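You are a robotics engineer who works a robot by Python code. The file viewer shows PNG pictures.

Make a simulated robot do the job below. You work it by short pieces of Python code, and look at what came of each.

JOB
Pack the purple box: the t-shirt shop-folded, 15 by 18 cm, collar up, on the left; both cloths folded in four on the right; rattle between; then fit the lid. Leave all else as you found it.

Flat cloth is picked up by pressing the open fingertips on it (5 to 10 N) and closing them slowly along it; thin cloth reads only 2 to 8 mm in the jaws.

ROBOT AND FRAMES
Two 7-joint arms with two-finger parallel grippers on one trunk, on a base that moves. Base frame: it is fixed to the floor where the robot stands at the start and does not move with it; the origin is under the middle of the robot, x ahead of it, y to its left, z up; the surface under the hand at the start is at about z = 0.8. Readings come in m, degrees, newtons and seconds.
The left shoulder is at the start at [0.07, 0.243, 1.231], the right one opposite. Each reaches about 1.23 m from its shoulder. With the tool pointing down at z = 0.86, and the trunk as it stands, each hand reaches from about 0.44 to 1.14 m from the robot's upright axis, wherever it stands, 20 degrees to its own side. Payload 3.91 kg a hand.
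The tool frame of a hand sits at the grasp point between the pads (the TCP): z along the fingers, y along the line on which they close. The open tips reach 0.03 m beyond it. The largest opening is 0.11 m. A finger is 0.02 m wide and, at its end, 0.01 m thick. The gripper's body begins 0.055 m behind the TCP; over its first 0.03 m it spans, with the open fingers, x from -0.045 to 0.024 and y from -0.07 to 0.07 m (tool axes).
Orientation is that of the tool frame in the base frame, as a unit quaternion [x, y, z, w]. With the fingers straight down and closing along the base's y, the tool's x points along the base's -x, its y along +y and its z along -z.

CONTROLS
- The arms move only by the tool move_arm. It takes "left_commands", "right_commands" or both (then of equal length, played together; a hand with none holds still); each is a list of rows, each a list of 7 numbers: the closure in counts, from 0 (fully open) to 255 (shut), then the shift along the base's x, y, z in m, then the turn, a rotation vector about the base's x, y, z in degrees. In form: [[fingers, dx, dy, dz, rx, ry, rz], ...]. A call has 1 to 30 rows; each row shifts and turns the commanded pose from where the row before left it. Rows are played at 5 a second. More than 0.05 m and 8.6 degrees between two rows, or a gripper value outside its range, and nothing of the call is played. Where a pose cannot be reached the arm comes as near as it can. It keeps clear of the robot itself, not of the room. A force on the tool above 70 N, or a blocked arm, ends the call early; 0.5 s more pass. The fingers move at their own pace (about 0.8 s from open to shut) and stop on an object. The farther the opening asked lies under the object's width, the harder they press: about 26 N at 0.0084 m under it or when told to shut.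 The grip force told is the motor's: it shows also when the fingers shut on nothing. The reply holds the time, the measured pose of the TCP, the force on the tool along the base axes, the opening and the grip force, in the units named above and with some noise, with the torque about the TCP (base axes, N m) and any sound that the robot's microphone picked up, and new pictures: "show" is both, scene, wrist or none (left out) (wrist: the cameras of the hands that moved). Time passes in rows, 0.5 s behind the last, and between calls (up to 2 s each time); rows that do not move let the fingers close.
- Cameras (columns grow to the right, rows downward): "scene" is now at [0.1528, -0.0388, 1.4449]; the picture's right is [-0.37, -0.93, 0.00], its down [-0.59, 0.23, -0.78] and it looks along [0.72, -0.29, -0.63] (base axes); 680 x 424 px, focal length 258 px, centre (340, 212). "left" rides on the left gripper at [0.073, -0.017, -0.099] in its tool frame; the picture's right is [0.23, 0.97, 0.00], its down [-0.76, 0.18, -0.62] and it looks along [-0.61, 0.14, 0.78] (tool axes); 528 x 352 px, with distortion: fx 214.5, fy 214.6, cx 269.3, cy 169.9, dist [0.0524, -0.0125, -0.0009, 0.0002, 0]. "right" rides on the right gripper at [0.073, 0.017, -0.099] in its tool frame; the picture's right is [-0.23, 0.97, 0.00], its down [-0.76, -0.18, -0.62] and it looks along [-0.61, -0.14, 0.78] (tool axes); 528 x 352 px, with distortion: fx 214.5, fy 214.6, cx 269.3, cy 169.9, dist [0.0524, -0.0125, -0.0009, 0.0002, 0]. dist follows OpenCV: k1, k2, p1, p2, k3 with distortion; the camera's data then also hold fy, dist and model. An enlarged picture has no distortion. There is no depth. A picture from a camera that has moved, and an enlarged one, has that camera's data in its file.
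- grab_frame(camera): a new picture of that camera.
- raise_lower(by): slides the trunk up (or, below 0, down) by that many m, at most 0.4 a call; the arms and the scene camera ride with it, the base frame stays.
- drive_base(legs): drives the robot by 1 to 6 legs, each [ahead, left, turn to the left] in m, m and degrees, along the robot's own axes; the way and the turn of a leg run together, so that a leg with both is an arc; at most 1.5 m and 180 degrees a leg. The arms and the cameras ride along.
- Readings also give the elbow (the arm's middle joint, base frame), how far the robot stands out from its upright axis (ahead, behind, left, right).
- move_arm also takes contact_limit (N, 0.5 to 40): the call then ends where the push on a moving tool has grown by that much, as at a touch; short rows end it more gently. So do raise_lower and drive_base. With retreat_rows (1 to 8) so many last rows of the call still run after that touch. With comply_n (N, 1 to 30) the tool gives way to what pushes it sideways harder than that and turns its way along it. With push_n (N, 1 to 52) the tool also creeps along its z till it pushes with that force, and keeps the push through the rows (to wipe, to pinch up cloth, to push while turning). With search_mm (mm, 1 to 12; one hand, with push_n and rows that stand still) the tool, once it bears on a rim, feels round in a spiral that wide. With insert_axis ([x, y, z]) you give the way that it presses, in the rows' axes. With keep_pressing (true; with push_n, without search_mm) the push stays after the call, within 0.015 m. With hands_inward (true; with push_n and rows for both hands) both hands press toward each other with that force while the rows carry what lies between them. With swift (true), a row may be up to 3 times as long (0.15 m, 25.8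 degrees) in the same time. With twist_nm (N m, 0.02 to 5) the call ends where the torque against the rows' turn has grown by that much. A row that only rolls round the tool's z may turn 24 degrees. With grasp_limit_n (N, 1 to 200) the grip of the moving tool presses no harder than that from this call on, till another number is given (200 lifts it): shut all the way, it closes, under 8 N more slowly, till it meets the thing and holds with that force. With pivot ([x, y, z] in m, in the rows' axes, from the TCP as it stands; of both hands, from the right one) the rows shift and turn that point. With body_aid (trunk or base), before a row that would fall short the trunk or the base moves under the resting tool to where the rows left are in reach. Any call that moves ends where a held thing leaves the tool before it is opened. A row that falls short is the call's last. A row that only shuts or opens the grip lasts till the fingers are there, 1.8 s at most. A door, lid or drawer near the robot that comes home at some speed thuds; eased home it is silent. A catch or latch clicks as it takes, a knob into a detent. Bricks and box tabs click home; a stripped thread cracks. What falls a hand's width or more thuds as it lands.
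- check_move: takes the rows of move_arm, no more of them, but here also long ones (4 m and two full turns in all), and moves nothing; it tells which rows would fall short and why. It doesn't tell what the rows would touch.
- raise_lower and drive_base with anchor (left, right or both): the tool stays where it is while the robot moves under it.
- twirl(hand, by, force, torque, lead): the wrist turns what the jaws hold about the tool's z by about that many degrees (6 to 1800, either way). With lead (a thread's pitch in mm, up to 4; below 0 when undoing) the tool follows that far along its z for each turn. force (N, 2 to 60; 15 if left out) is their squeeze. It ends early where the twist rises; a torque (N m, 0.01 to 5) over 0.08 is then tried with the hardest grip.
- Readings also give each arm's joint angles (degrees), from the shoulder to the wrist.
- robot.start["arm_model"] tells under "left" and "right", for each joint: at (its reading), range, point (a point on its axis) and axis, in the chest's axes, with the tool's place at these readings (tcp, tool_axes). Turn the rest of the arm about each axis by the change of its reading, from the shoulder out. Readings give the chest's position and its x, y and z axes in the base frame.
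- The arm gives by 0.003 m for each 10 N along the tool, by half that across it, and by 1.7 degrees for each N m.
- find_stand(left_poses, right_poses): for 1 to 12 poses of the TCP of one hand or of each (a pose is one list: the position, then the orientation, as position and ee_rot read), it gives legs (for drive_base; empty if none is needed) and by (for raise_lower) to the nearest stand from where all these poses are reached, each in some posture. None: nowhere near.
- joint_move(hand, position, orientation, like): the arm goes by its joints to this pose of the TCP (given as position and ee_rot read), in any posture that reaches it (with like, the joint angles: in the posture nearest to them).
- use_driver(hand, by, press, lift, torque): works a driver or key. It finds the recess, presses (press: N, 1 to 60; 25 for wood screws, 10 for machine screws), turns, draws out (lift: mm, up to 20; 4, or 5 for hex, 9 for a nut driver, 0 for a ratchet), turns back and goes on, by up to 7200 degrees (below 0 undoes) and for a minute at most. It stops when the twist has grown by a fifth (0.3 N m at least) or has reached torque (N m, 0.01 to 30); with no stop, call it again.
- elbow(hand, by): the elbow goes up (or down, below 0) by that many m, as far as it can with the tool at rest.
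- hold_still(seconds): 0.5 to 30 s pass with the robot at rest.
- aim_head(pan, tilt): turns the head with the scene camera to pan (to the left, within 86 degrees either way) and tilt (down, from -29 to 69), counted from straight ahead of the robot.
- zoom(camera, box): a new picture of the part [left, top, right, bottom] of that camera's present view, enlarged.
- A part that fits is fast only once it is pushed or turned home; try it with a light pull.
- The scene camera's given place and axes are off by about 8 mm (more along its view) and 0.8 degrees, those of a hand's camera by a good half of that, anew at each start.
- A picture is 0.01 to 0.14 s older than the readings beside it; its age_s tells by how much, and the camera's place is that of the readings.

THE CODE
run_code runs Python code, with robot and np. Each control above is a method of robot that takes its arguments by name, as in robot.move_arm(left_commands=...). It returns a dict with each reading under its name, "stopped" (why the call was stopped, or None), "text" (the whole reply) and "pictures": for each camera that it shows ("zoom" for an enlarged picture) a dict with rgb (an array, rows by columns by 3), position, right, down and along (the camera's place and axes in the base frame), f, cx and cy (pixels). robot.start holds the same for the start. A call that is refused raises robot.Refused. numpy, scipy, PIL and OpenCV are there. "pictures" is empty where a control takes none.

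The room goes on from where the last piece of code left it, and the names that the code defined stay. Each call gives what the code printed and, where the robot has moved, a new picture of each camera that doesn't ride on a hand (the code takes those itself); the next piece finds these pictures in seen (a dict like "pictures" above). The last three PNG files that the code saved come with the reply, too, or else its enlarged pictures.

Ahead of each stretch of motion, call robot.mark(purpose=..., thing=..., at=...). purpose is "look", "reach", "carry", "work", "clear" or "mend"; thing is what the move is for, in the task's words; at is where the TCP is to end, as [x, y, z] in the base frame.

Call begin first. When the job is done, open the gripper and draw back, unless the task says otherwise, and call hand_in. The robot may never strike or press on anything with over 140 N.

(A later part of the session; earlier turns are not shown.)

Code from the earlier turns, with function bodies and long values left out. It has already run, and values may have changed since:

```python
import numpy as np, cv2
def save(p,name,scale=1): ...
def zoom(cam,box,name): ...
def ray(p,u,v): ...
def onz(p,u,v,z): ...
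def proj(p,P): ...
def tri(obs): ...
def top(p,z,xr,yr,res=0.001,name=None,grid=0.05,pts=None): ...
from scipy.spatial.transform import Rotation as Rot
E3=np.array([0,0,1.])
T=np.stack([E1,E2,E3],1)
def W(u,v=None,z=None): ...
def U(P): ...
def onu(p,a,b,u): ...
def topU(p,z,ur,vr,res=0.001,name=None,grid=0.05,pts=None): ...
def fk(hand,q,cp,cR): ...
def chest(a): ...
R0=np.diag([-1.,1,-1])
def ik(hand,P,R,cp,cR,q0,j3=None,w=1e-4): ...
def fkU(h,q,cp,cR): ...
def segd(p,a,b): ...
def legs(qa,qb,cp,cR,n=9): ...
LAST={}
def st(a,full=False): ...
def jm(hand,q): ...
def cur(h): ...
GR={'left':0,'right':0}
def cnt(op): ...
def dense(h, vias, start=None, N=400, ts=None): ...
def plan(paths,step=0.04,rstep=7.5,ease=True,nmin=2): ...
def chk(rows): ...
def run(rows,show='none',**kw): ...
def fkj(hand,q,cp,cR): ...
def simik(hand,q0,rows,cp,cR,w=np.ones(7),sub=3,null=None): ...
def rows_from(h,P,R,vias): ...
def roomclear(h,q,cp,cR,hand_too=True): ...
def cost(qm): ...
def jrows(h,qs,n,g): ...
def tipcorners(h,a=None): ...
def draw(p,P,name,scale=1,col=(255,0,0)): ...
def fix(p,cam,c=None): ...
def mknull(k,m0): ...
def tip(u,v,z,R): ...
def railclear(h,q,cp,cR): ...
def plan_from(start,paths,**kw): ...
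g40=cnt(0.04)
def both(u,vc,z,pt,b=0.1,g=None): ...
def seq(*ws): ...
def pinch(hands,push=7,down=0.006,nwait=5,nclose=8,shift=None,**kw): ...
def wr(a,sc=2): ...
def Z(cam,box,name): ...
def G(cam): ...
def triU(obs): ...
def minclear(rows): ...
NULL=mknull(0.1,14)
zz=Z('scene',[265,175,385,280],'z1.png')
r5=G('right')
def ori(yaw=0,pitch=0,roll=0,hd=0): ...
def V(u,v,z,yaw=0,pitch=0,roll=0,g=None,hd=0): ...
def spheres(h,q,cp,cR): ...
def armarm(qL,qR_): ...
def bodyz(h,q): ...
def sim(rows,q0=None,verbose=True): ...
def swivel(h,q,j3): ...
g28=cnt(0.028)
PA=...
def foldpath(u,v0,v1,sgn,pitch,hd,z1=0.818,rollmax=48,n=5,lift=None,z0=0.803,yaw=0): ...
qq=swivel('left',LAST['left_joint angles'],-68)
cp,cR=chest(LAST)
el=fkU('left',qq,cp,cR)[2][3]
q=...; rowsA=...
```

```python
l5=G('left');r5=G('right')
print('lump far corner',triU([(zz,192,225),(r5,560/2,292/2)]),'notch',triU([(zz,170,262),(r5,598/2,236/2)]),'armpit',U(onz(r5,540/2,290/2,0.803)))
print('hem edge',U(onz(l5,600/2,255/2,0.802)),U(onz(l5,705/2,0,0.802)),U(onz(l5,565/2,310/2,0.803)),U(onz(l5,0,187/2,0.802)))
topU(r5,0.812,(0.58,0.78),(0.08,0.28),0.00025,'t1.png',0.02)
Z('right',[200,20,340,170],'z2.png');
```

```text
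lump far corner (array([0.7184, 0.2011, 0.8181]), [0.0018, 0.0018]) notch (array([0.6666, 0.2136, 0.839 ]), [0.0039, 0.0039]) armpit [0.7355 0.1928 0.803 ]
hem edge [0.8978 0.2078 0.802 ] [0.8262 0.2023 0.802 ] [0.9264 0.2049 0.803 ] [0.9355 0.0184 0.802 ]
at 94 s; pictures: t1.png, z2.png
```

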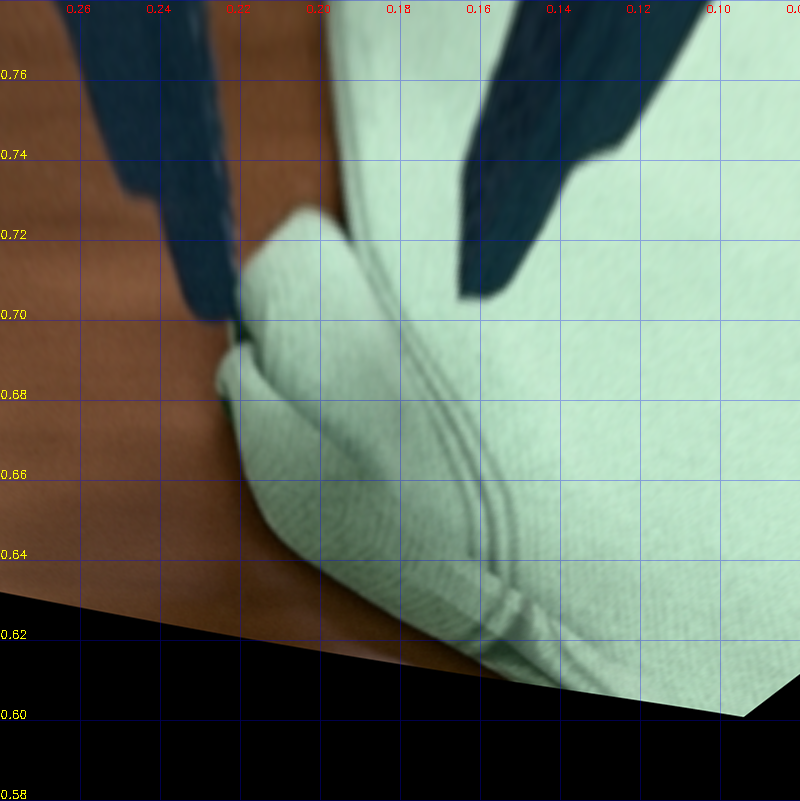

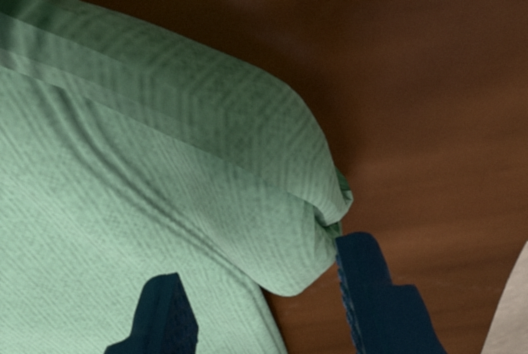

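```python
robot.mark(purpose='reach',thing='t-shirt left side',at=V(0.908,0.186,0.803,0,10,0,None,4)[0].tolist())
def pinch2(targets,push=6,nwait=3,nclose=7,shift=None,step=0.016):
    r0=plan({h:[v] for h,v in targets.items()},step=step,nmin=1,ease=False)
    a=run(r0)
    if a['stopped']: return a
    rows={}
    for h in targets:
        g=GR[h];sh=np.zeros(3) if not shift or h not in shift else W(shift[h])/nclose
        rows[h]=[[g,0,0,0,0,0,0]]*nwait+[[float(round(x)),*sh,0,0,0] for x in np.linspace(g,255,nclose+1)[1:]]+[[255,0,0,0,0,0,0]]*2
    return run(rows,show='wrist',push_n=push)
a=pinch2({'left':V(0.908,0.186,0.806,0,10,0,None,4),'right':V(0.68,0.203,0.809,0,20,0,None,4)},shift={'left':(0,-0.011,0),'right':(0,-0.016,0)});wr(a)
def tips():
    for h in ('left','right'):
        p,R=cur(h);print(h,'tip',U(p+0.03*R[:,2]))
tips()
```

```text
t 95.4 stopped None
  left U [0.9026 0.1854 0.8356] F [-0.1  0.2 -0.2] open 0.0286 grip 0.0 elb [0.471 0.488 1.095] q [ 45  29 -61  78  44 -78  47]
  right U [0.6696 0.2017 0.8368] F [ 0.1  0.  -0.1] open 0.0398 grip 0.0 elb [ 0.398 -0.263  0.976] q [ 31   8 -68  94  13 -90  64]
   ["left joints allow a turn about the tool's z of: [230.0, -140.0]", "right joints allow a turn about the tool's z of: [90.0, -290.0]", 'stops so far: 2, the hardest at 87 N']
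t 98.1 stopped None
  left U [0.9043 0.1754 0.8332] F [-1.8  1.4  8.4] open 0.0039 grip 9.5 elb [0.474 0.478 1.093] q [ 45  27 -61  77  44 -78  47]
  right U [0.6723 0.1873 0.8327] F [0.5 1.8 6.2] open 0.0073 grip 5.9 elb [ 0.394 -0.276  0.975] q [ 31   9 -67  95  14 -88  63]
   ["left joints allow a turn about the tool's z of: [230.0, -140.0]", "right joints allow a turn about the tool's z of: [90.0, -290.0]", 'stops so far: 2, the hardest at 87 N']
left tip [0.9094 0.1758 0.8036]
right tip [0.6827 0.1883 0.8046]
at 98 s; pictures: scene, l.png, r.png
```

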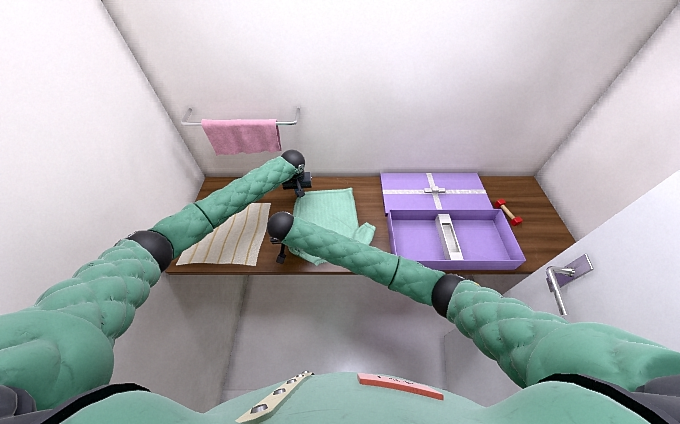

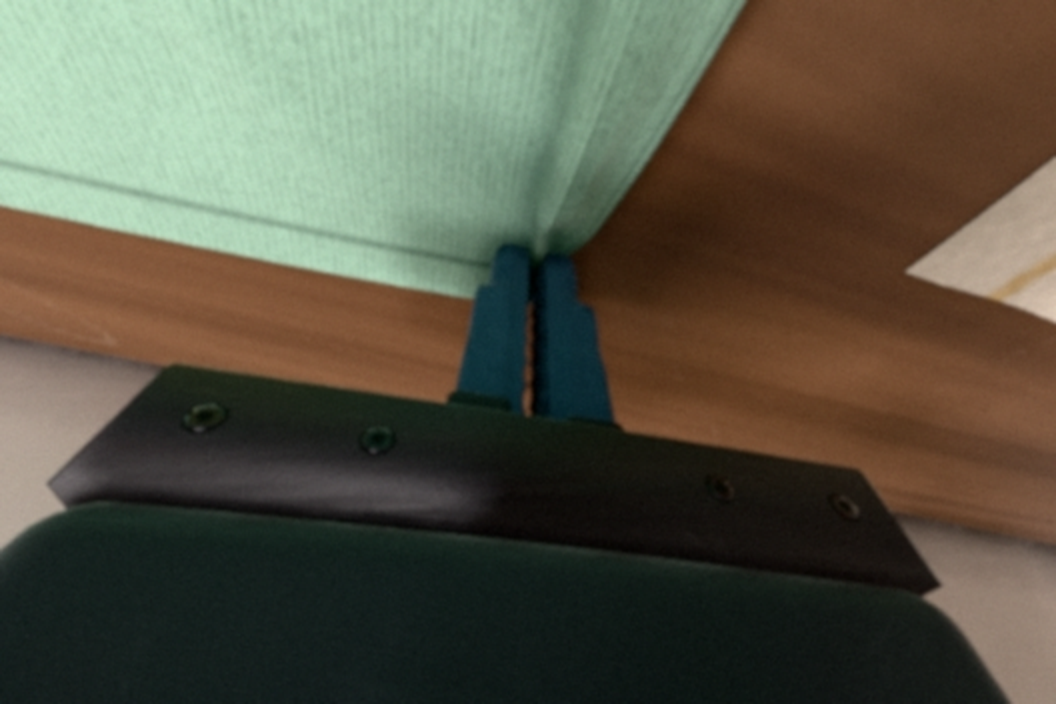

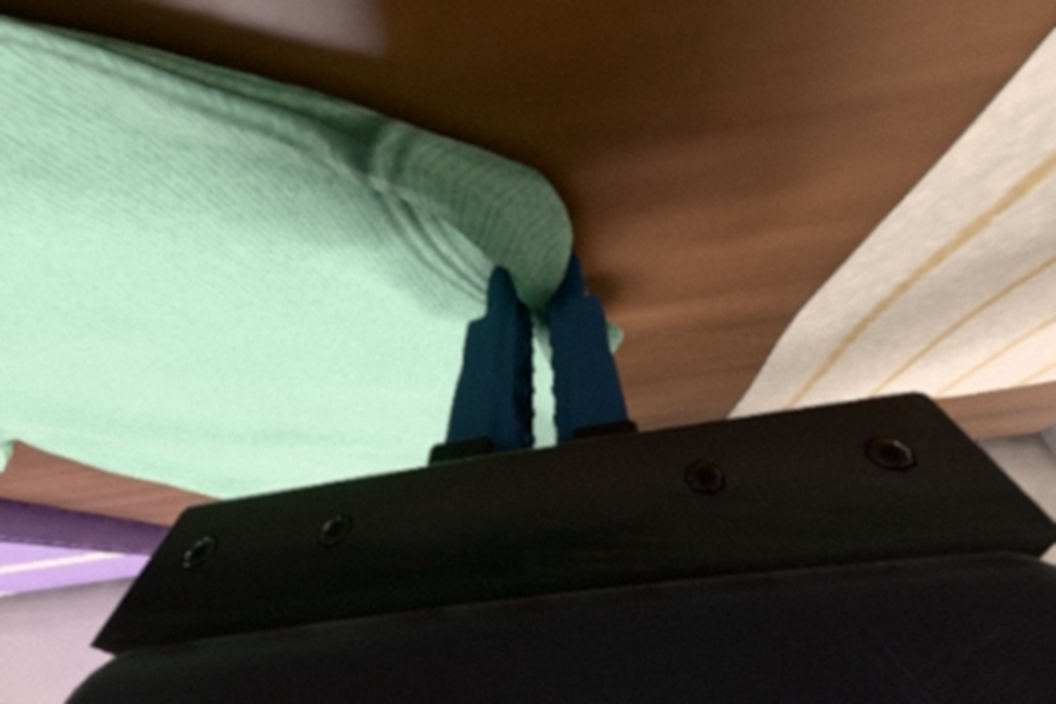

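```python
PF={'left':foldpath(0.909,0.1758,0.127,1,10,4,z1=0.817,lift=0.026),'right':foldpath(0.683,0.188,0.087,1,20,4,z1=0.82,lift=0.045,z0=0.805)}
rows=plan(PF,step=0.014);q=sim(rows)
robot.mark(purpose='work',thing='t-shirt left side',at=PF['left'][-1][0].tolist())
if q['clear']>0.025 and chk(rows):
    a=run(rows,show='wrist');wr(a);zz=Z('scene',[250,160,410,280],'z1.png')
```

```text
left arm 0.073 @0 [0.48 0.48 1.09] rail 0.051 body over table/box 0.026 umax 0.949 vmax 0.237 end q [  56   10  -83   58   24 -107   51] j2min 9 j6min -106
right arm 0.032 @15 [ 0.29 -0.43  0.97] rail 0.275 body over table/box 0.020 umax 0.707 vmax 0.247 end q [ 18  26 -50 102  50 -45  47] j2min 9 j6min -87
  arm-arm 0.067 @0 of 18
18 rows: every row is in reach
t 102.9 stopped None
  left U [0.9083 0.1037 0.8336] F [-0.1 -0.1 -0.3] open 0.0039 grip 8.5 elb [0.555 0.312 1.125] q [  55   10  -82   58   23 -107   51]
  right U [0.6816 0.0647 0.8363] F [0.4 0.  0.1] open 0.007 grip 4.2 elb [ 0.275 -0.435  0.961] q [ 17  26 -49 102  50 -46  46]
   ["left joints allow a turn about the tool's z of: [240.0, -140.0]", "right joints allow a turn about the tool's z of: [150.0, -360.0]", 'stops so far: 2, the hardest at 87 N']
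at 103 s; pictures: scene, l.png, r.png, z1.png
```

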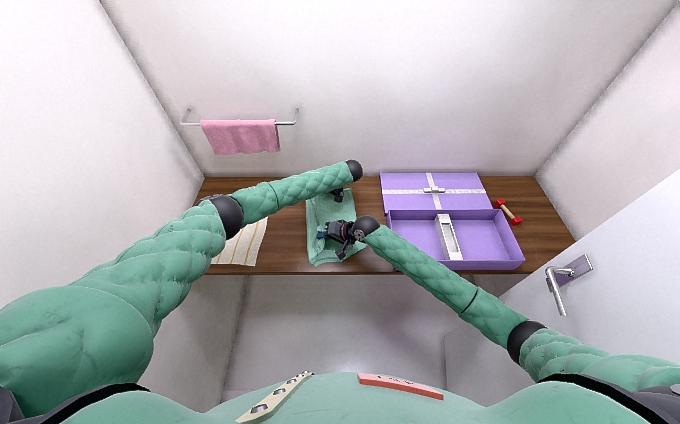

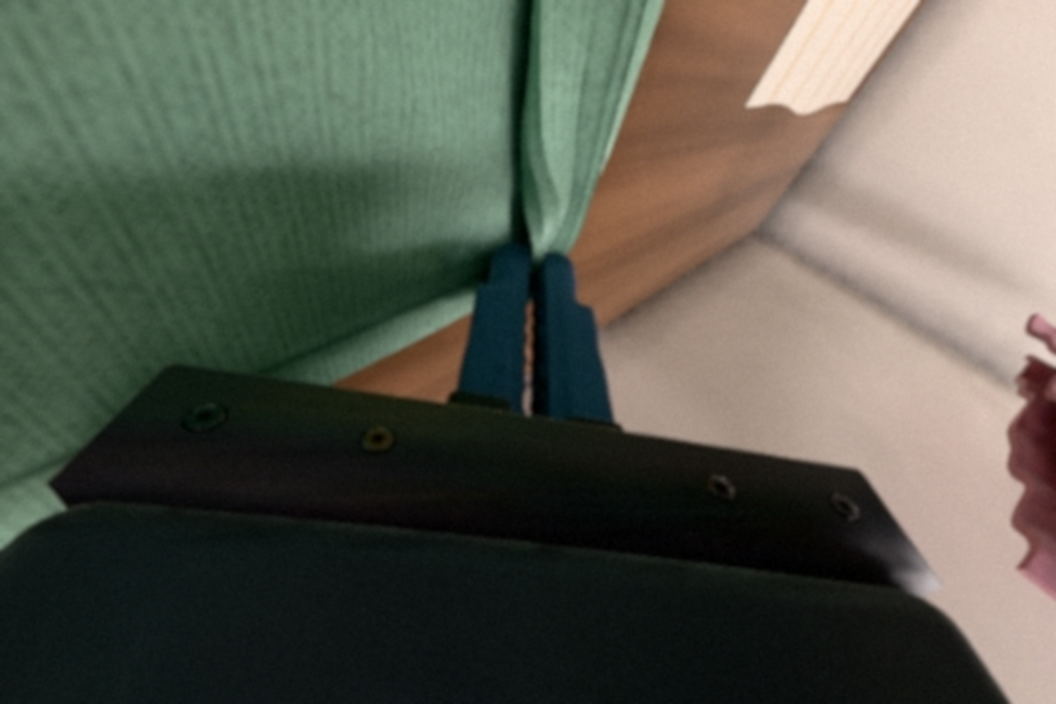

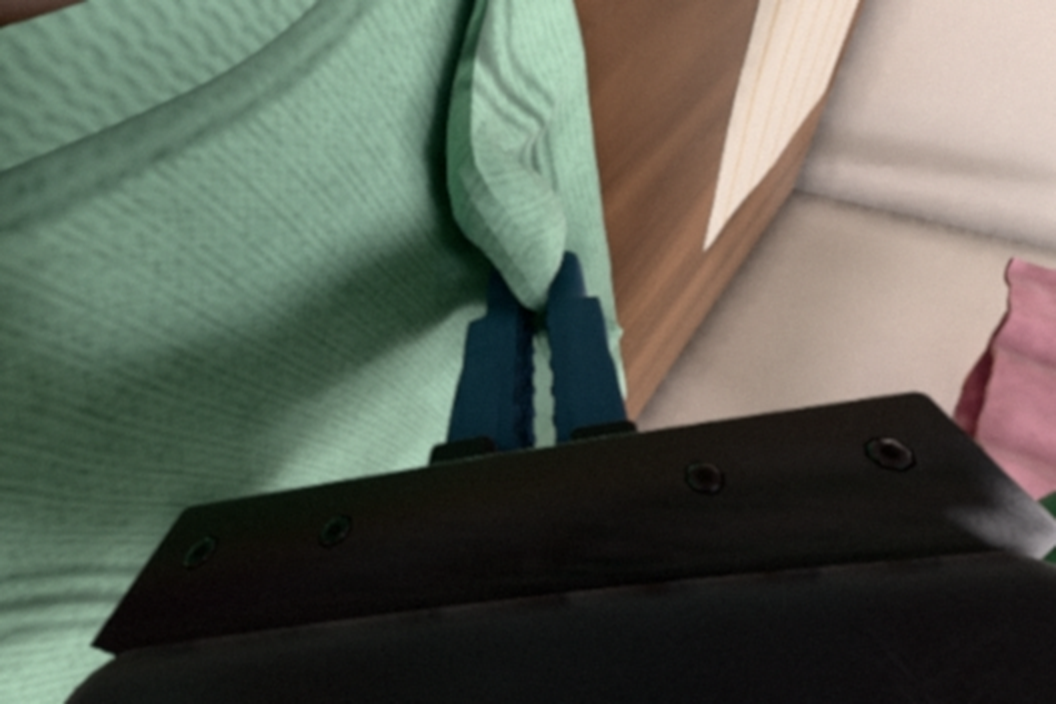

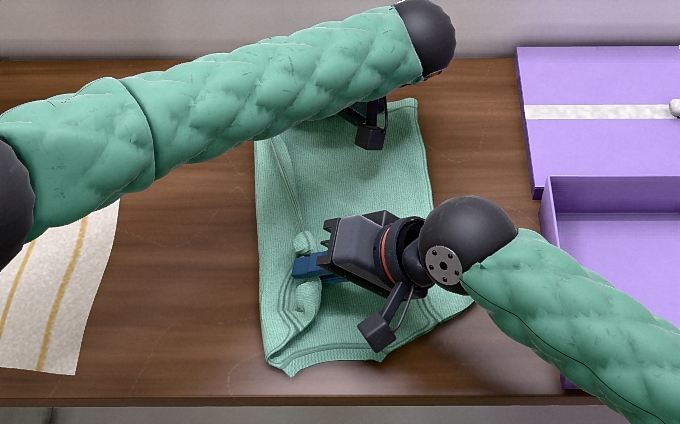

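```python
zz=Z('scene',[285,180,385,275],'z1.png');topU(zz,0.806,(0.54,1.0),(-0.18,0.28),0.0005,'t1.png');tips()
```

```text
left tip [0.9119 0.126  0.8138]
right tip [0.6903 0.0862 0.8173]
at 103 s; pictures: z1.png, t1.png
```

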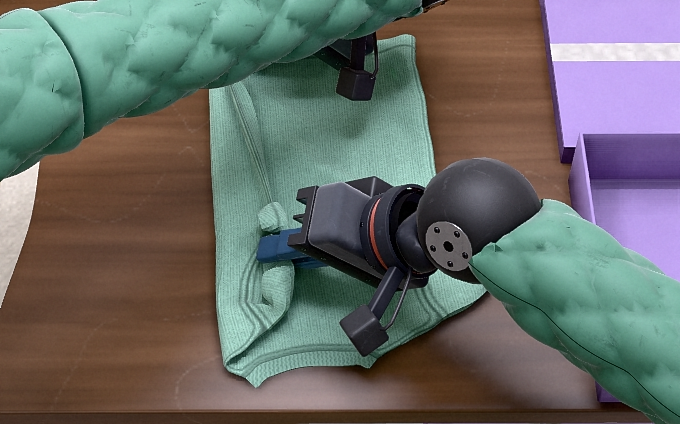

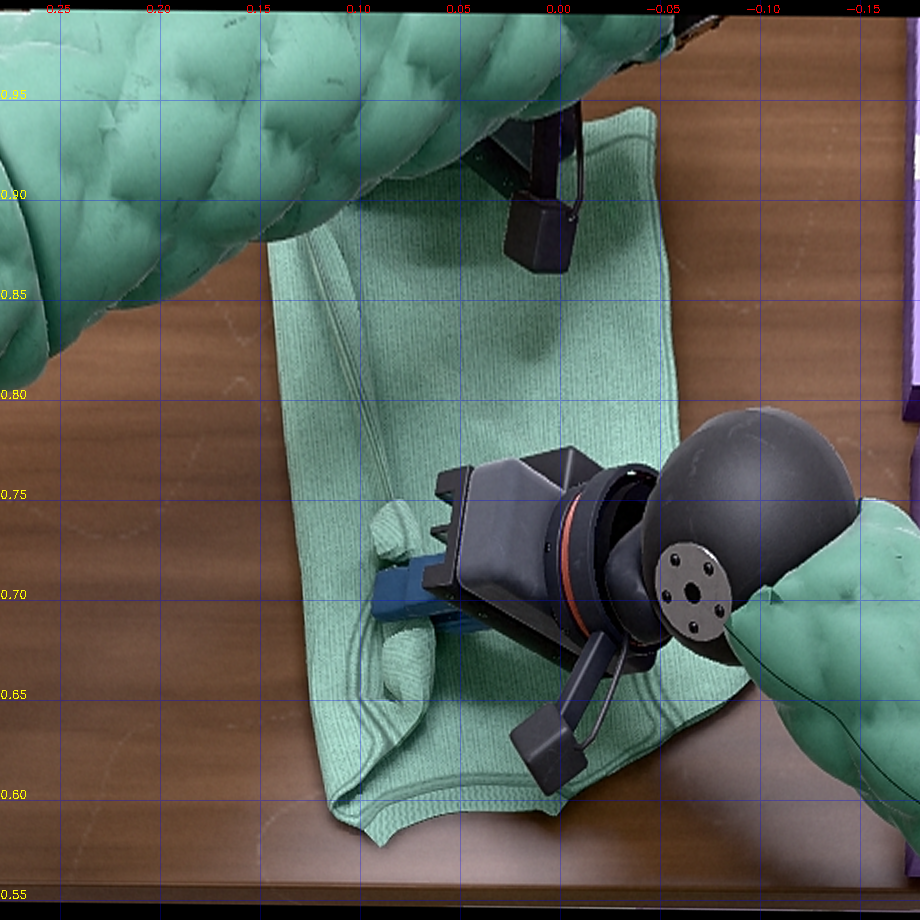

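```python
def relrows(h,op,slide,up=0.0,n=5):
    p,R=cur(h);y=R[:,1]*np.sign(R[2,1]);d=y*(op-LAST[h+'_opening'])/2*0.9
    g=round(cnt(op));w=np.array([0.5]+[1]*(n-2)+[0.7]);w=w/w.sum();tz=np.linspace(0,1,n+1)**2
    return [[g,*(d*0.6),0,0,0],[g,*(d*0.4),0,0,0]]+[[g,*(W(slide)*w[i]+E3*up*(tz[i+1]-tz[i])),0,0,0] for i in range(n)]
rows={'left':relrows('left',0.016,(0.003,-0.05,0),0.015),'right':relrows('right',0.022,(0.004,-0.065,0),0.02)}
q=sim(rows)
robot.mark(purpose='clear',thing='t-shirt left side',at=(cur('left')[0]+W(0.003,-0.05,0.02)).tolist())
if q['clear']>0.012 and chk(rows):
    a=run(rows,show='wrist');wr(a);zz=Z('scene',[285,180,385,275],'z1.png')
```

```text
left arm 0.159 @0 [0.56 0.32 1.13] rail 0.175 body over table/box 0.024 umax 0.951 vmax 0.111 end q [  57    6  -83   56   25 -109   51] j2min 5 j6min -108
right arm -0.003 @6 [ 0.27 -0.48  0.99] rail 0.325 body over table/box 0.023 umax 0.712 vmax 0.078 end q [ 17  32 -47 106  55 -47  45] j2min 25 j6min -46
  arm-arm 0.088 @1 of 7
at 103 s; pictures: none, as the robot has not moved
```

```python
def openrows(h,op):
    p,R=cur(h);y=R[:,1]*np.sign(R[2,1]);d=y*(op-LAST[h+'_opening'])/2*0.9*(abs(y[2])>0.2);g=round(cnt(op))
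    return [[g,*(d*0.6),0,0,0],[g,*(d*0.4),0,0,0]],(p+d,R),g
def release(ops,paths,**kw):
    o={h:openrows(h,op) for h,op in ops.items()};sv=dict(GR)
    for h in o: GR[h]=o[h][2]
    r=plan_from({h:o[h][1] for h in o},paths,**kw);GR.update(sv)
    return {h:(o[h][0] if h in o else [[GR[h],0,0,0,0,0,0]]*2)+r[h] for h in r}
rows=release({'left':0.016,'right':0.022},{'left':[V(0.914,0.095,0.819,0,10,44,None,4),V(0.918,0.03,0.845,0,10,15,g28,4)],'right':[V(0.693,0.045,0.825,0,20,36,None,4),V(0.695,-0.01,0.86,0,18,8,g28,4)]},step=0.02)
q=sim(rows)
robot.mark(purpose='clear',thing='t-shirt left side',at=V(0.918,0.03,0.845,0,10,15,g28,4)[0].tolist())
if q['clear']>0.02 and chk(rows):
    a=run(rows,show='wrist');wr(a);zz=Z('scene',[285,180,385,275],'z1.png')
```

```text
left arm 0.159 @0 [0.56 0.32 1.13] rail 0.143 body over table/box 0.024 umax 0.952 vmax 0.111 end q [ 52  13 -68  70  35 -93  54] j2min 8 j6min -107
right arm -0.033 @9 [ 0.34 -0.46  1.01] rail 0.306 body over table/box 0.023 umax 0.712 vmax 0.078 end q [ 28  29 -56 111  29 -84  56] j2min 25 j6min -83
  arm-arm 0.088 @1 of 11
at 103 s; pictures: none, as the robot has not moved
```

```python
cp,cR=chest(LAST)
for j3 in (-35,-28,-20,-12):
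    qq=swivel('right',LAST['right_joint angles'],j3);print(j3,np.round(qq),fkU('right',qq,cp,cR)[2][3]);sim(rows,{'right':qq})
```

```text
-35 [  8.  17. -35. 102.  47. -56.  35.] [ 0.2126 -0.3582  0.918 ]
left arm 0.159 @0 [0.56 0.32 1.13] rail 0.143 body over table/box 0.024 umax 0.952 vmax 0.111 end q [ 52  13 -68  70  35 -93  54] j2min 8 j6min -107
right arm 0.035 @0 [ 0.21 -0.36  0.92] rail 0.306 body over table/box 0.023 umax 0.712 vmax 0.078 end q [ 18  22 -44 111  22 -89  45] j2min 16 j6min -88
  arm-arm 0.088 @1 of 11
-28 [  5.  11. -28. 102.  45. -62.  29.] [ 0.1827 -0.3071  0.902 ]
left arm 0.159 @0 [0.56 0.32 1.13] rail 0.143 body over table/box 0.024 umax 0.952 vmax 0.111 end q [ 52  13 -68  70  35 -93  54] j2min 8 j6min -107
right arm 0.039 @2 [ 0.19 -0.31  0.9 ] rail 0.306 body over table/box 0.023 umax 0.712 vmax 0.078 end q [ 14  17 -37 111  18 -91  39] j2min 10 j6min -91
  arm-arm 0.088 @1 of 11
-20 [  1.   3. -20. 102.  41. -68.  22.] [ 0.1529 -0.2379  0.892 ]
left arm 0.159 @0 [0.56 0.32 1.13] rail 0.143 body over table/box 0.024 umax 0.952 vmax 0.111 end q [ 52  13 -68  70  35 -93  54] j2min 8 j6min -107
right arm 0.099 @0 [ 0.15 -0.24  0.89] rail 0.306 body over table/box 0.023 umax 0.712 vmax 0.078 end q [  9  10 -30 111  12 -94  30] j2min 2 j6min -93
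  arm-arm 0.088 @1 of 11
-12 [ -1.  -6. -12. 102.  37. -74.  14.] [ 0.1314 -0.1601  0.8939]
left arm 0.159 @0 [0.56 0.32 1.13] rail 0.143 body over table/box 0.024 umax 0.952 vmax 0.111 end q [ 52  13 -68  70  35 -93  54] j2min 8 j6min -107
right arm 0.136 @5 [ 0.15 -0.2   0.89] rail 0.306 body over table/box 0.023 umax 0.712 vmax 0.078 end q [  6   2 -23 111   6 -95  21] j2min -6 j6min -94
  arm-arm 0.088 @1 of 11
at 103 s; pictures: none, as the robot has not moved
```

```python
a=st(robot.elbow(hand='right',by=-0.055))
rows=release({'left':0.016,'right':0.022},{'left':[V(0.914,0.095,0.819,0,10,44,None,4),V(0.918,0.03,0.845,0,10,15,g28,4)],'right':[V(0.693,0.045,0.825,0,20,36,None,4),V(0.695,-0.01,0.86,0,18,8,g28,4)]},step=0.02)
q=sim(rows)
if not a['stopped'] and q['clear']>0.02 and chk(rows):
    a=run(rows,show='wrist');wr(a);zz=Z('scene',[285,180,385,275],'z1.png')
```

```text
t 104.2 stopped None
  left U [0.9085 0.1045 0.8335] F [-0.4 -0.5  0.1] open 0.0039 grip 8.8 elb [0.555 0.311 1.125] q [  55   10  -82   58   23 -107   50]
  right U [0.681  0.0656 0.8362] F [ 0.6 -0.   0.1] open 0.007 grip 4.7 elb [ 0.198 -0.337  0.909] q [  7  14 -32 102  46 -59  32]
   ['stops so far: 2, the hardest at 87 N']
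left arm 0.159 @0 [0.55 0.32 1.13] rail 0.143 body over table/box 0.024 umax 0.951 vmax 0.112 end q [ 52  13 -68  69  35 -93  54] j2min 8 j6min -107
right arm 0.033 @0 [ 0.2  -0.33  0.91] rail 0.306 body over table/box 0.022 umax 0.713 vmax 0.078 end q [ 16  19 -41 111  20 -90  42] j2min 13 j6min -89
  arm-arm 0.088 @1 of 11
11 rows: every row is in reach
t 107.0 stopped None
  left U [0.9131 0.0214 0.8734] F [ 0.   0.  -0.2] open 0.0289 grip 0.0 elb [0.538 0.34  1.108] q [ 51  12 -67  70  33 -93  54]
  right U [ 0.6864 -0.0158  0.8881] F [0.4 0.  0. ] open 0.0281 grip 0.2 elb [ 0.277 -0.385  0.943] q [ 16  20 -41 111  20 -90  43]
   ["left joints allow a turn about the tool's z of: [240.0, -140.0]", "right joints allow a turn about the tool's z of: [90.0, -290.0]", 'stops so far: 2, the hardest at 87 N']
at 107 s; pictures: scene, l.png, r.png, z1.png
```

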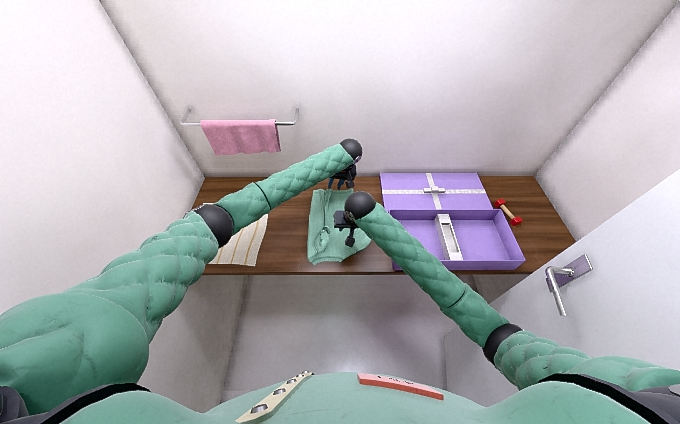

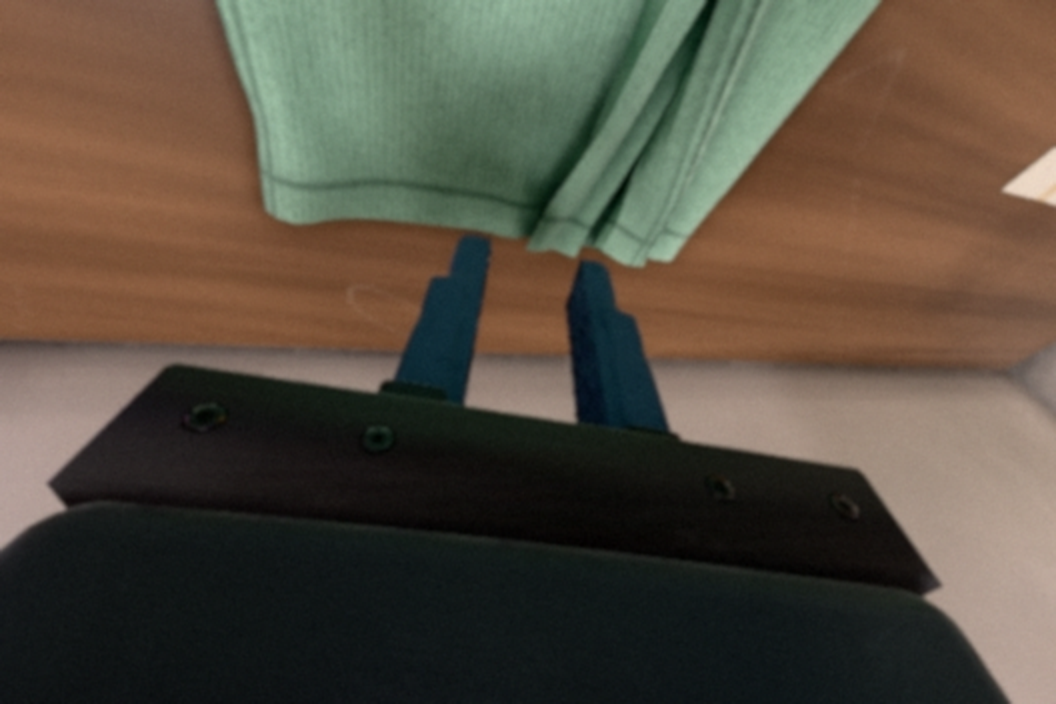

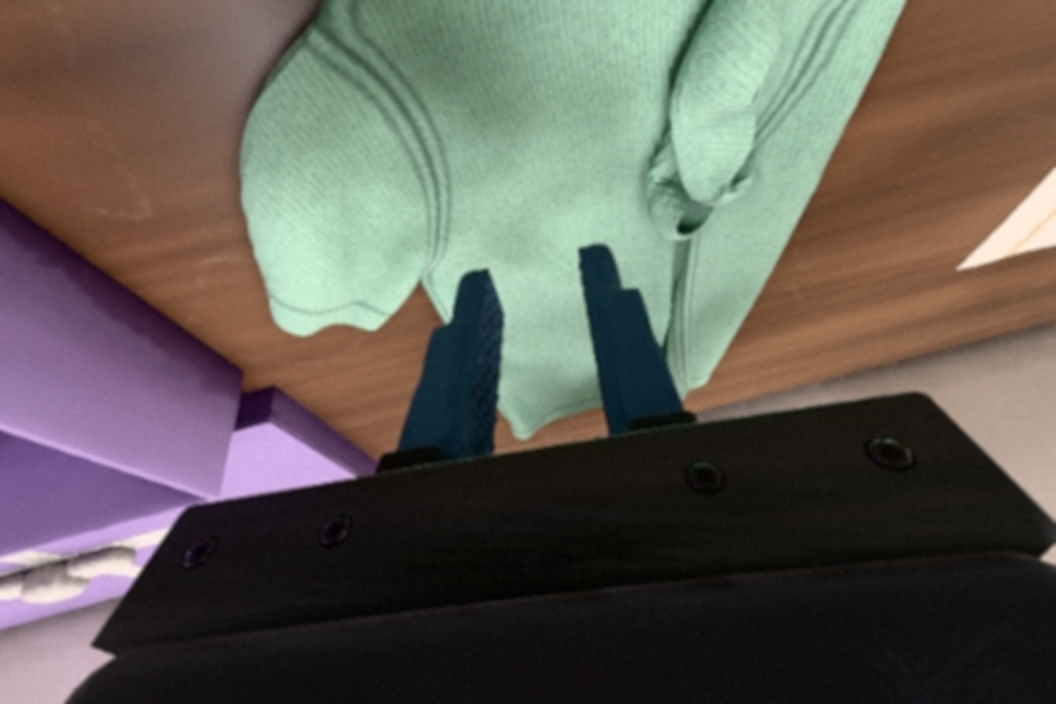

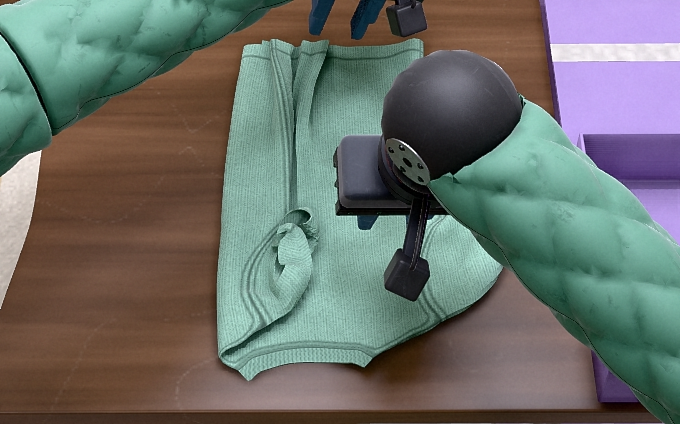

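```python
za=Z('scene',[295,180,365,225],'z1.png');zb2=Z('scene',[295,220,365,270],'z2.png')
l6=G('left');r6=G('right')
topU(zz,0.806,(0.54,1.0),(-0.18,0.28),0.0005,'t1.png');
```

```text
at 107 s; pictures: z1.png, z2.png, t1.png
```

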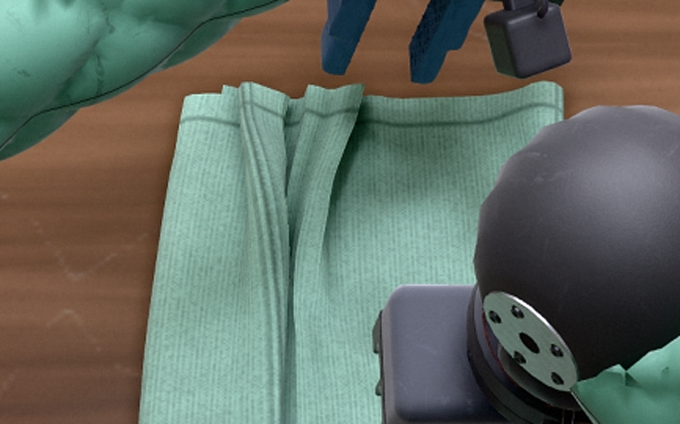

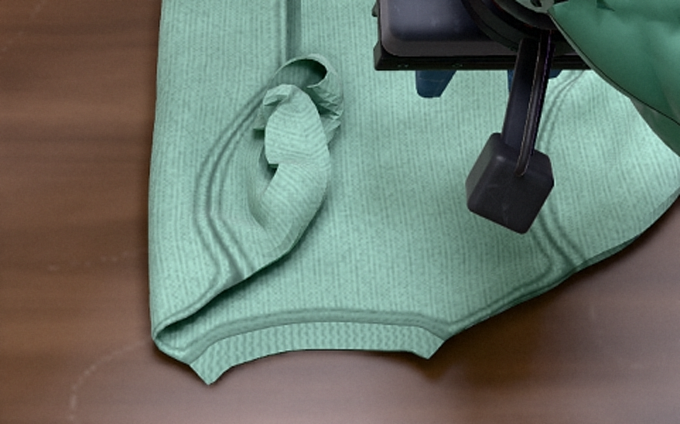

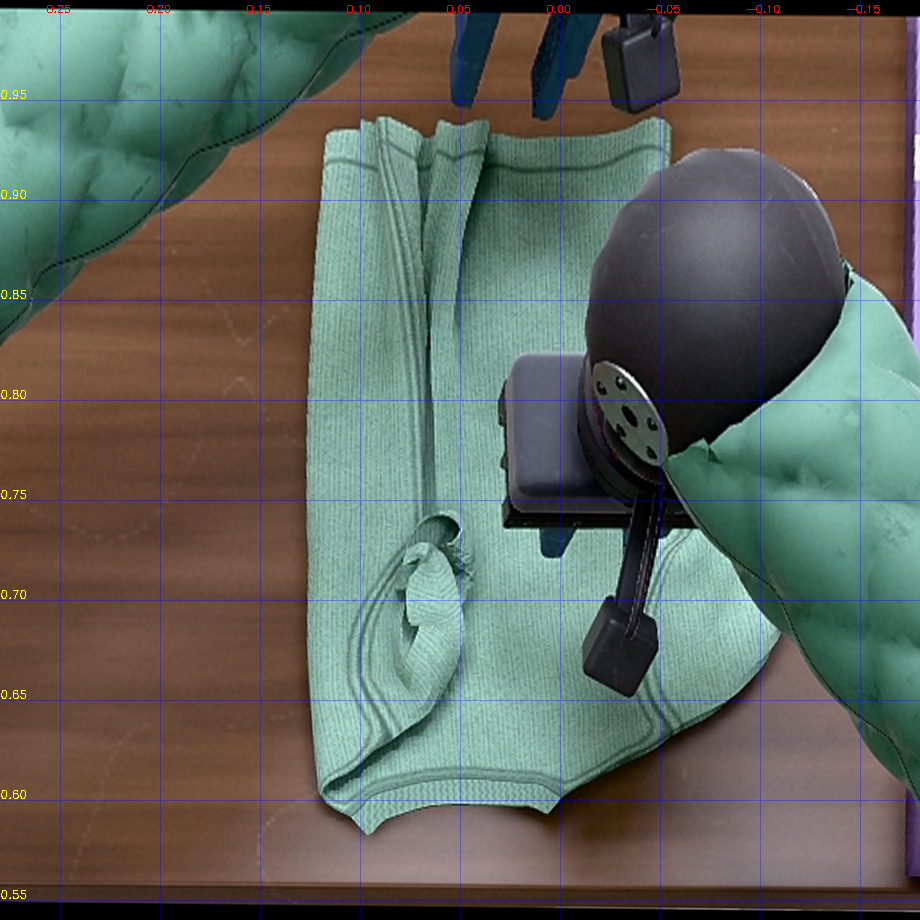

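```python
P={'left':[V(0.912,0.055,0.84,0,10,4,cnt(0.075),2),V(0.910,0.061,0.807,0,10,1,None,2)],'right':[V(0.692,0.085,0.862,0,14,0,cnt(0.012),0),V(0.692,0.102,0.835,0,12,-3,cnt(0.004)),V(0.692,0.102,0.809,0,12,-3)]}
P['left'].insert(0,V(0.915,0.045,0.845,0,10,9,cnt(0.06),3))
rows=plan(P,step=0.025);q=sim(rows)
robot.mark(purpose='mend',thing='t-shirt pleat and sleeve',at=P['left'][-1][0].tolist())
def spread(spec,push=5,nwait=3,n=10):
    rows={}
    for h,(op,side) in spec.items():  # side: finger that holds still, +1 = the one toward +v / +u
        p,R=cur(h);y=R[:,1];yu=U(y);y=y*np.sign(yu[np.argmax(abs(yu[:2]))]);o0=LAST[h+'_opening']
        d=-side*y*(op-o0)/2/n;g=GR[h]
        rows[h]=[[g,0,0,0,0,0,0]]*nwait+[[float(round(x)),*d,0,0,0] for x in np.linspace(g,cnt(op),n+1)[1:]]+[[round(cnt(op)),0,0,0,0,0,0]]
    return rows
if q['clear']>0.02 and q['aa']>0.02 and chk(rows):
    a=run(rows,show='wrist');wr(a)
```

```text
left arm 0.154 @7 [0.5  0.4  1.08] rail 0.085 body over table/box 0.087 umax 0.951 vmax 0.124 end q [ 46  18 -62  74  39 -81  49] j2min 12 j6min -92
right arm 0.089 @0 [ 0.28 -0.37  0.94] rail 0.246 body over table/box 0.083 umax 0.717 vmax 0.173 end q [ 22   7 -50  97  10 -99  50] j2min 7 j6min -101
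  arm-arm 0.014 @5 of 9
at 107 s; pictures: none, as the robot has not moved
```

```python
P['right']=[V(0.692,0.07,0.862,0,24,2,cnt(0.012),0),V(0.694,0.102,0.838,0,24,-3,cnt(0.004)),V(0.695,0.102,0.811,0,24,-3)]
rows=plan(P,step=0.025);q=sim(rows)
if q['clear']>0.02 and q['aa']>0.02 and chk(rows):
    a=run(rows,show='wrist');wr(a)
```

```text
left arm 0.154 @8 [0.5  0.4  1.08] rail 0.085 body over table/box 0.087 umax 0.950 vmax 0.124 end q [ 46  18 -62  74  39 -81  49] j2min 12 j6min -92
right arm 0.088 @0 [ 0.28 -0.37  0.94] rail 0.279 body over table/box 0.072 umax 0.708 vmax 0.172 end q [ 19   9 -53 100   0 -92  51] j2min 9 j6min -94
  arm-arm 0.049 @6 of 9
9 rows: every row is in reach
t 110.0 stopped None
  left U [0.9047 0.0601 0.8367] F [0.4 0.3 0. ] open 0.0749 grip 0.1 elb [0.501 0.396 1.081] q [ 46  18 -62  74  39 -81  49]
  right U [0.6829 0.1033 0.8386] F [ 0.   0.2 -0.1] open 0.0039 grip 0.0 elb [ 0.303 -0.283  0.93 ] q [ 19   9 -53 100   0 -92  51]
   ["left joints allow a turn about the tool's z of: [240.0, -110.0]", "right joints allow a turn about the tool's z of: [70.0, -300.0]", 'stops so far: 2, the hardest at 87 N']
at 110 s; pictures: scene, l.png, r.png
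```

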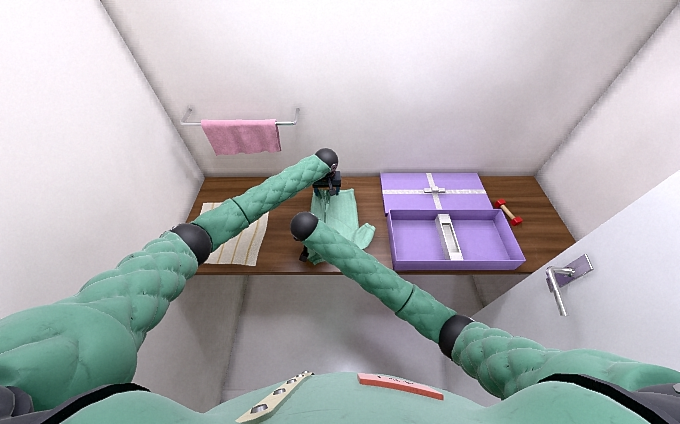

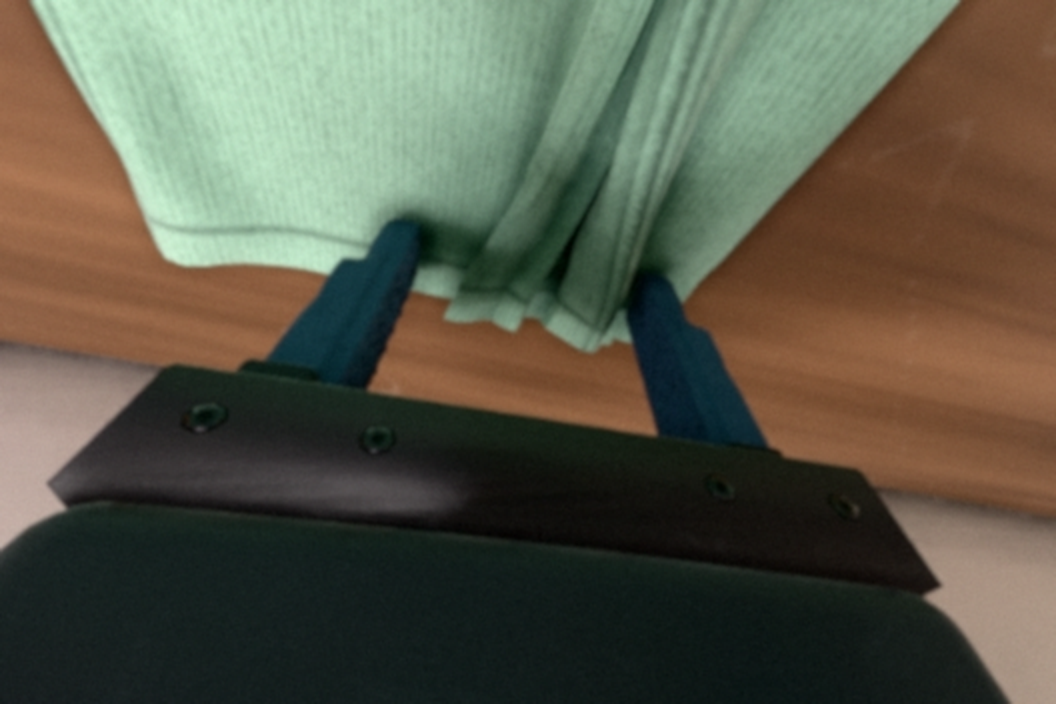

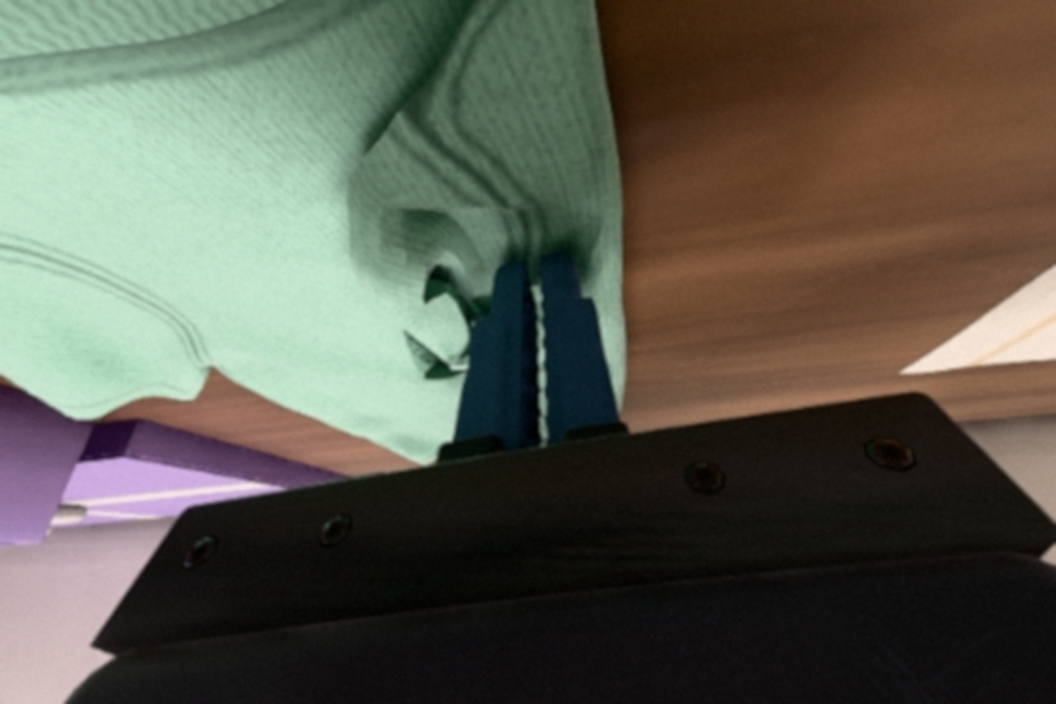

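```python
rows=spread({'left':(0.108,-1),'right':(0.11,1)},n=12)
q=sim(rows)
if q['clear']>0.02 and chk(rows):
    a=run(rows,show='wrist',push_n=4);wr(a);zz=Z('scene',[285,180,385,275],'z1.png');tips()
```

```text
left arm 0.141 @14 [0.5  0.41 1.08] rail 0.081 body over table/box 0.088 umax 0.941 vmax 0.140 end q [ 46  20 -62  75  40 -81  49] j2min 18 j6min -81
right arm 0.127 @15 [ 0.29 -0.33  0.93] rail 0.294 body over table/box 0.071 umax 0.697 vmax 0.172 end q [ 18  14 -50 104   2 -91  50] j2min 9 j6min -91
  arm-arm 0.049 @2 of 16
16 rows: every row is in reach
t 113.5 stopped None
  left U [0.9063 0.0751 0.834 ] F [-0.4 -1.3  3.9] open 0.1079 grip 0.2 elb [0.497 0.406 1.08 ] q [ 46  19 -62  74  40 -80  48]
  right U [0.6854 0.05   0.8373] F [-0.8  1.2  3.6] open 0.1097 grip 0.1 elb [ 0.289 -0.325  0.931] q [ 18  14 -50 103   2 -90  50]
   ["left joints allow a turn about the tool's z of: [230.0, -150.0]", "right joints allow a turn about the tool's z of: [80.0, -300.0]", 'stops so far: 2, the hardest at 87 N']
left tip [0.9115 0.0756 0.8044]
right tip [0.6976 0.0487 0.81  ]
at 114 s; pictures: scene, l.png, r.png, z1.png
```

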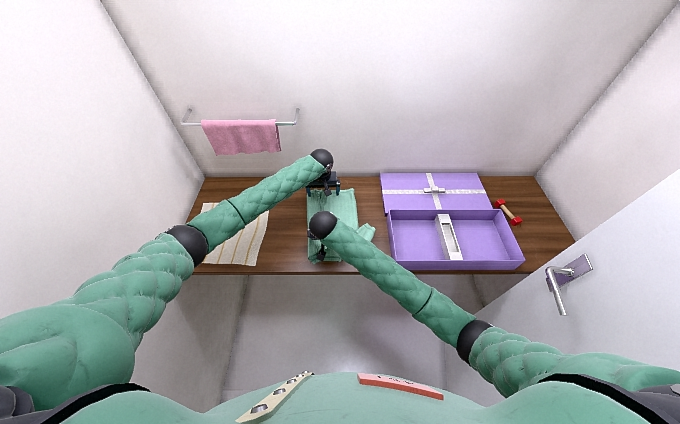

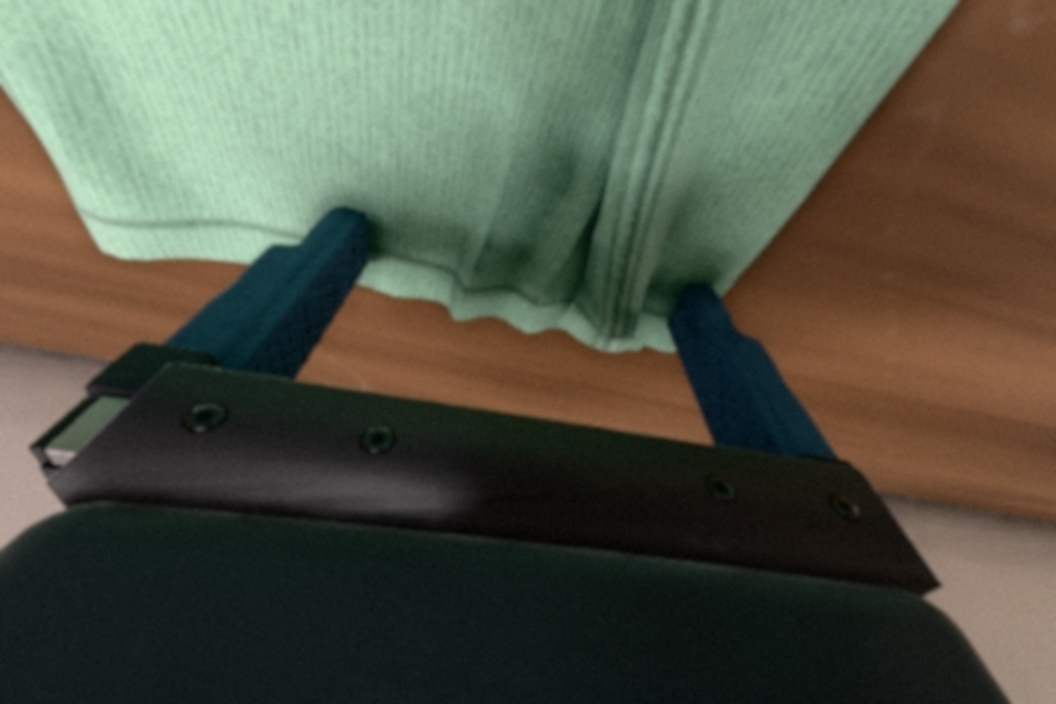

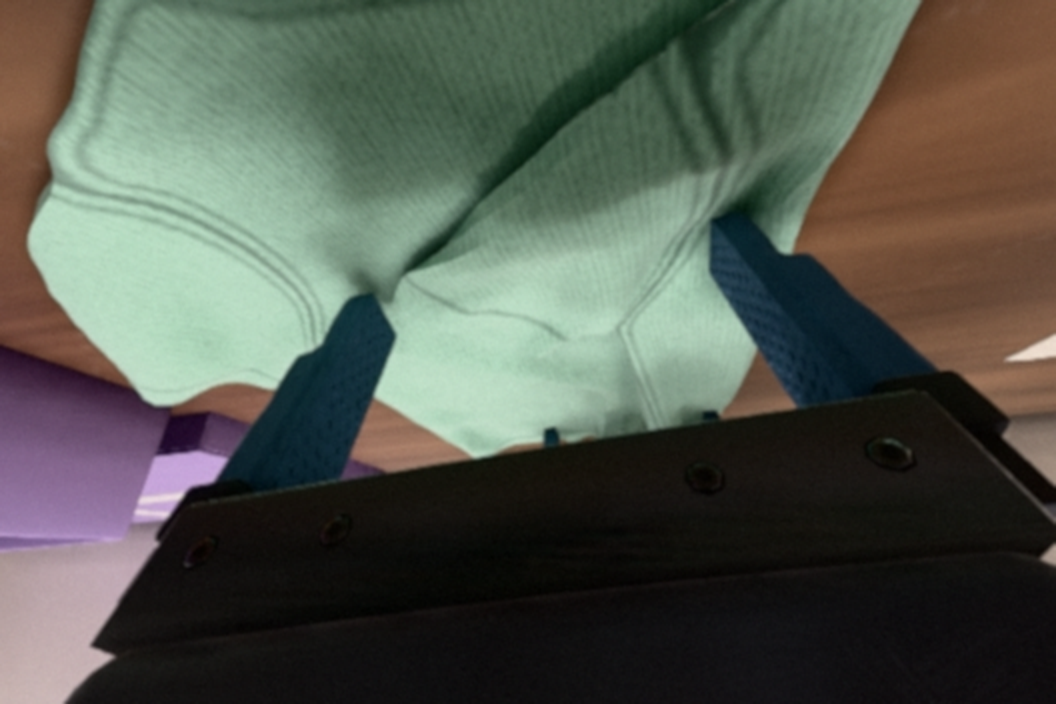

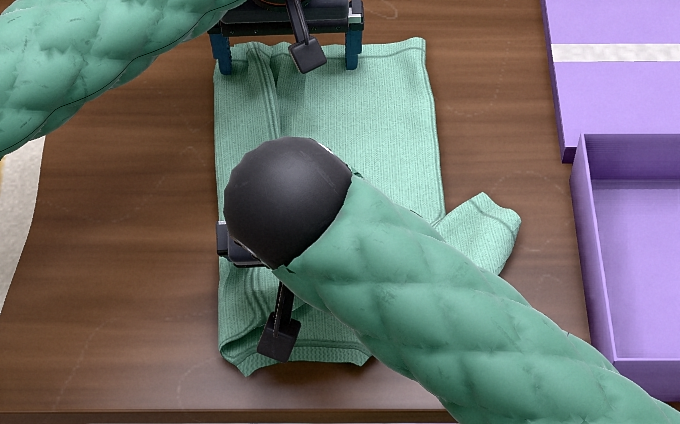

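```python
topU(zz,0.806,(0.54,1.0),(-0.18,0.28),0.0005,'t1.png');r7=G('right');l7=G('left')
print('cuff low corner',triU([(zz,484,192),(r7,283/2,390/2)]),'cuff tip',triU([(zz,521,217),(r7,145/2,401/2)]))
topU(r7,0.808,(0.58,0.82),(-0.16,0.16),0.0004,'t2.png',0.02)
print('hem right',U(onz(l7,103/2,253/2,0.806)),U(onz(l7,85/2,213/2,0.806)),U(onz(l7,0,78/2,0.803)),'left',U(onz(l7,730/2,290/2,0.803)),U(onz(l7,957/2,0,0.803)))
```

```text
cuff low corner (array([ 0.7567, -0.099 ,  0.8095]), [0.0003, 0.0003]) cuff tip (array([ 0.7181, -0.1261,  0.8256]), [0.001, 0.001])
hem right [ 0.9389 -0.0579  0.806 ] [ 0.9233 -0.056   0.806 ] [ 0.8885 -0.0599  0.803 ] left [0.8991 0.1454 0.803 ] [0.8182 0.1437 0.803 ]
at 114 s; pictures: t1.png, t2.png
```

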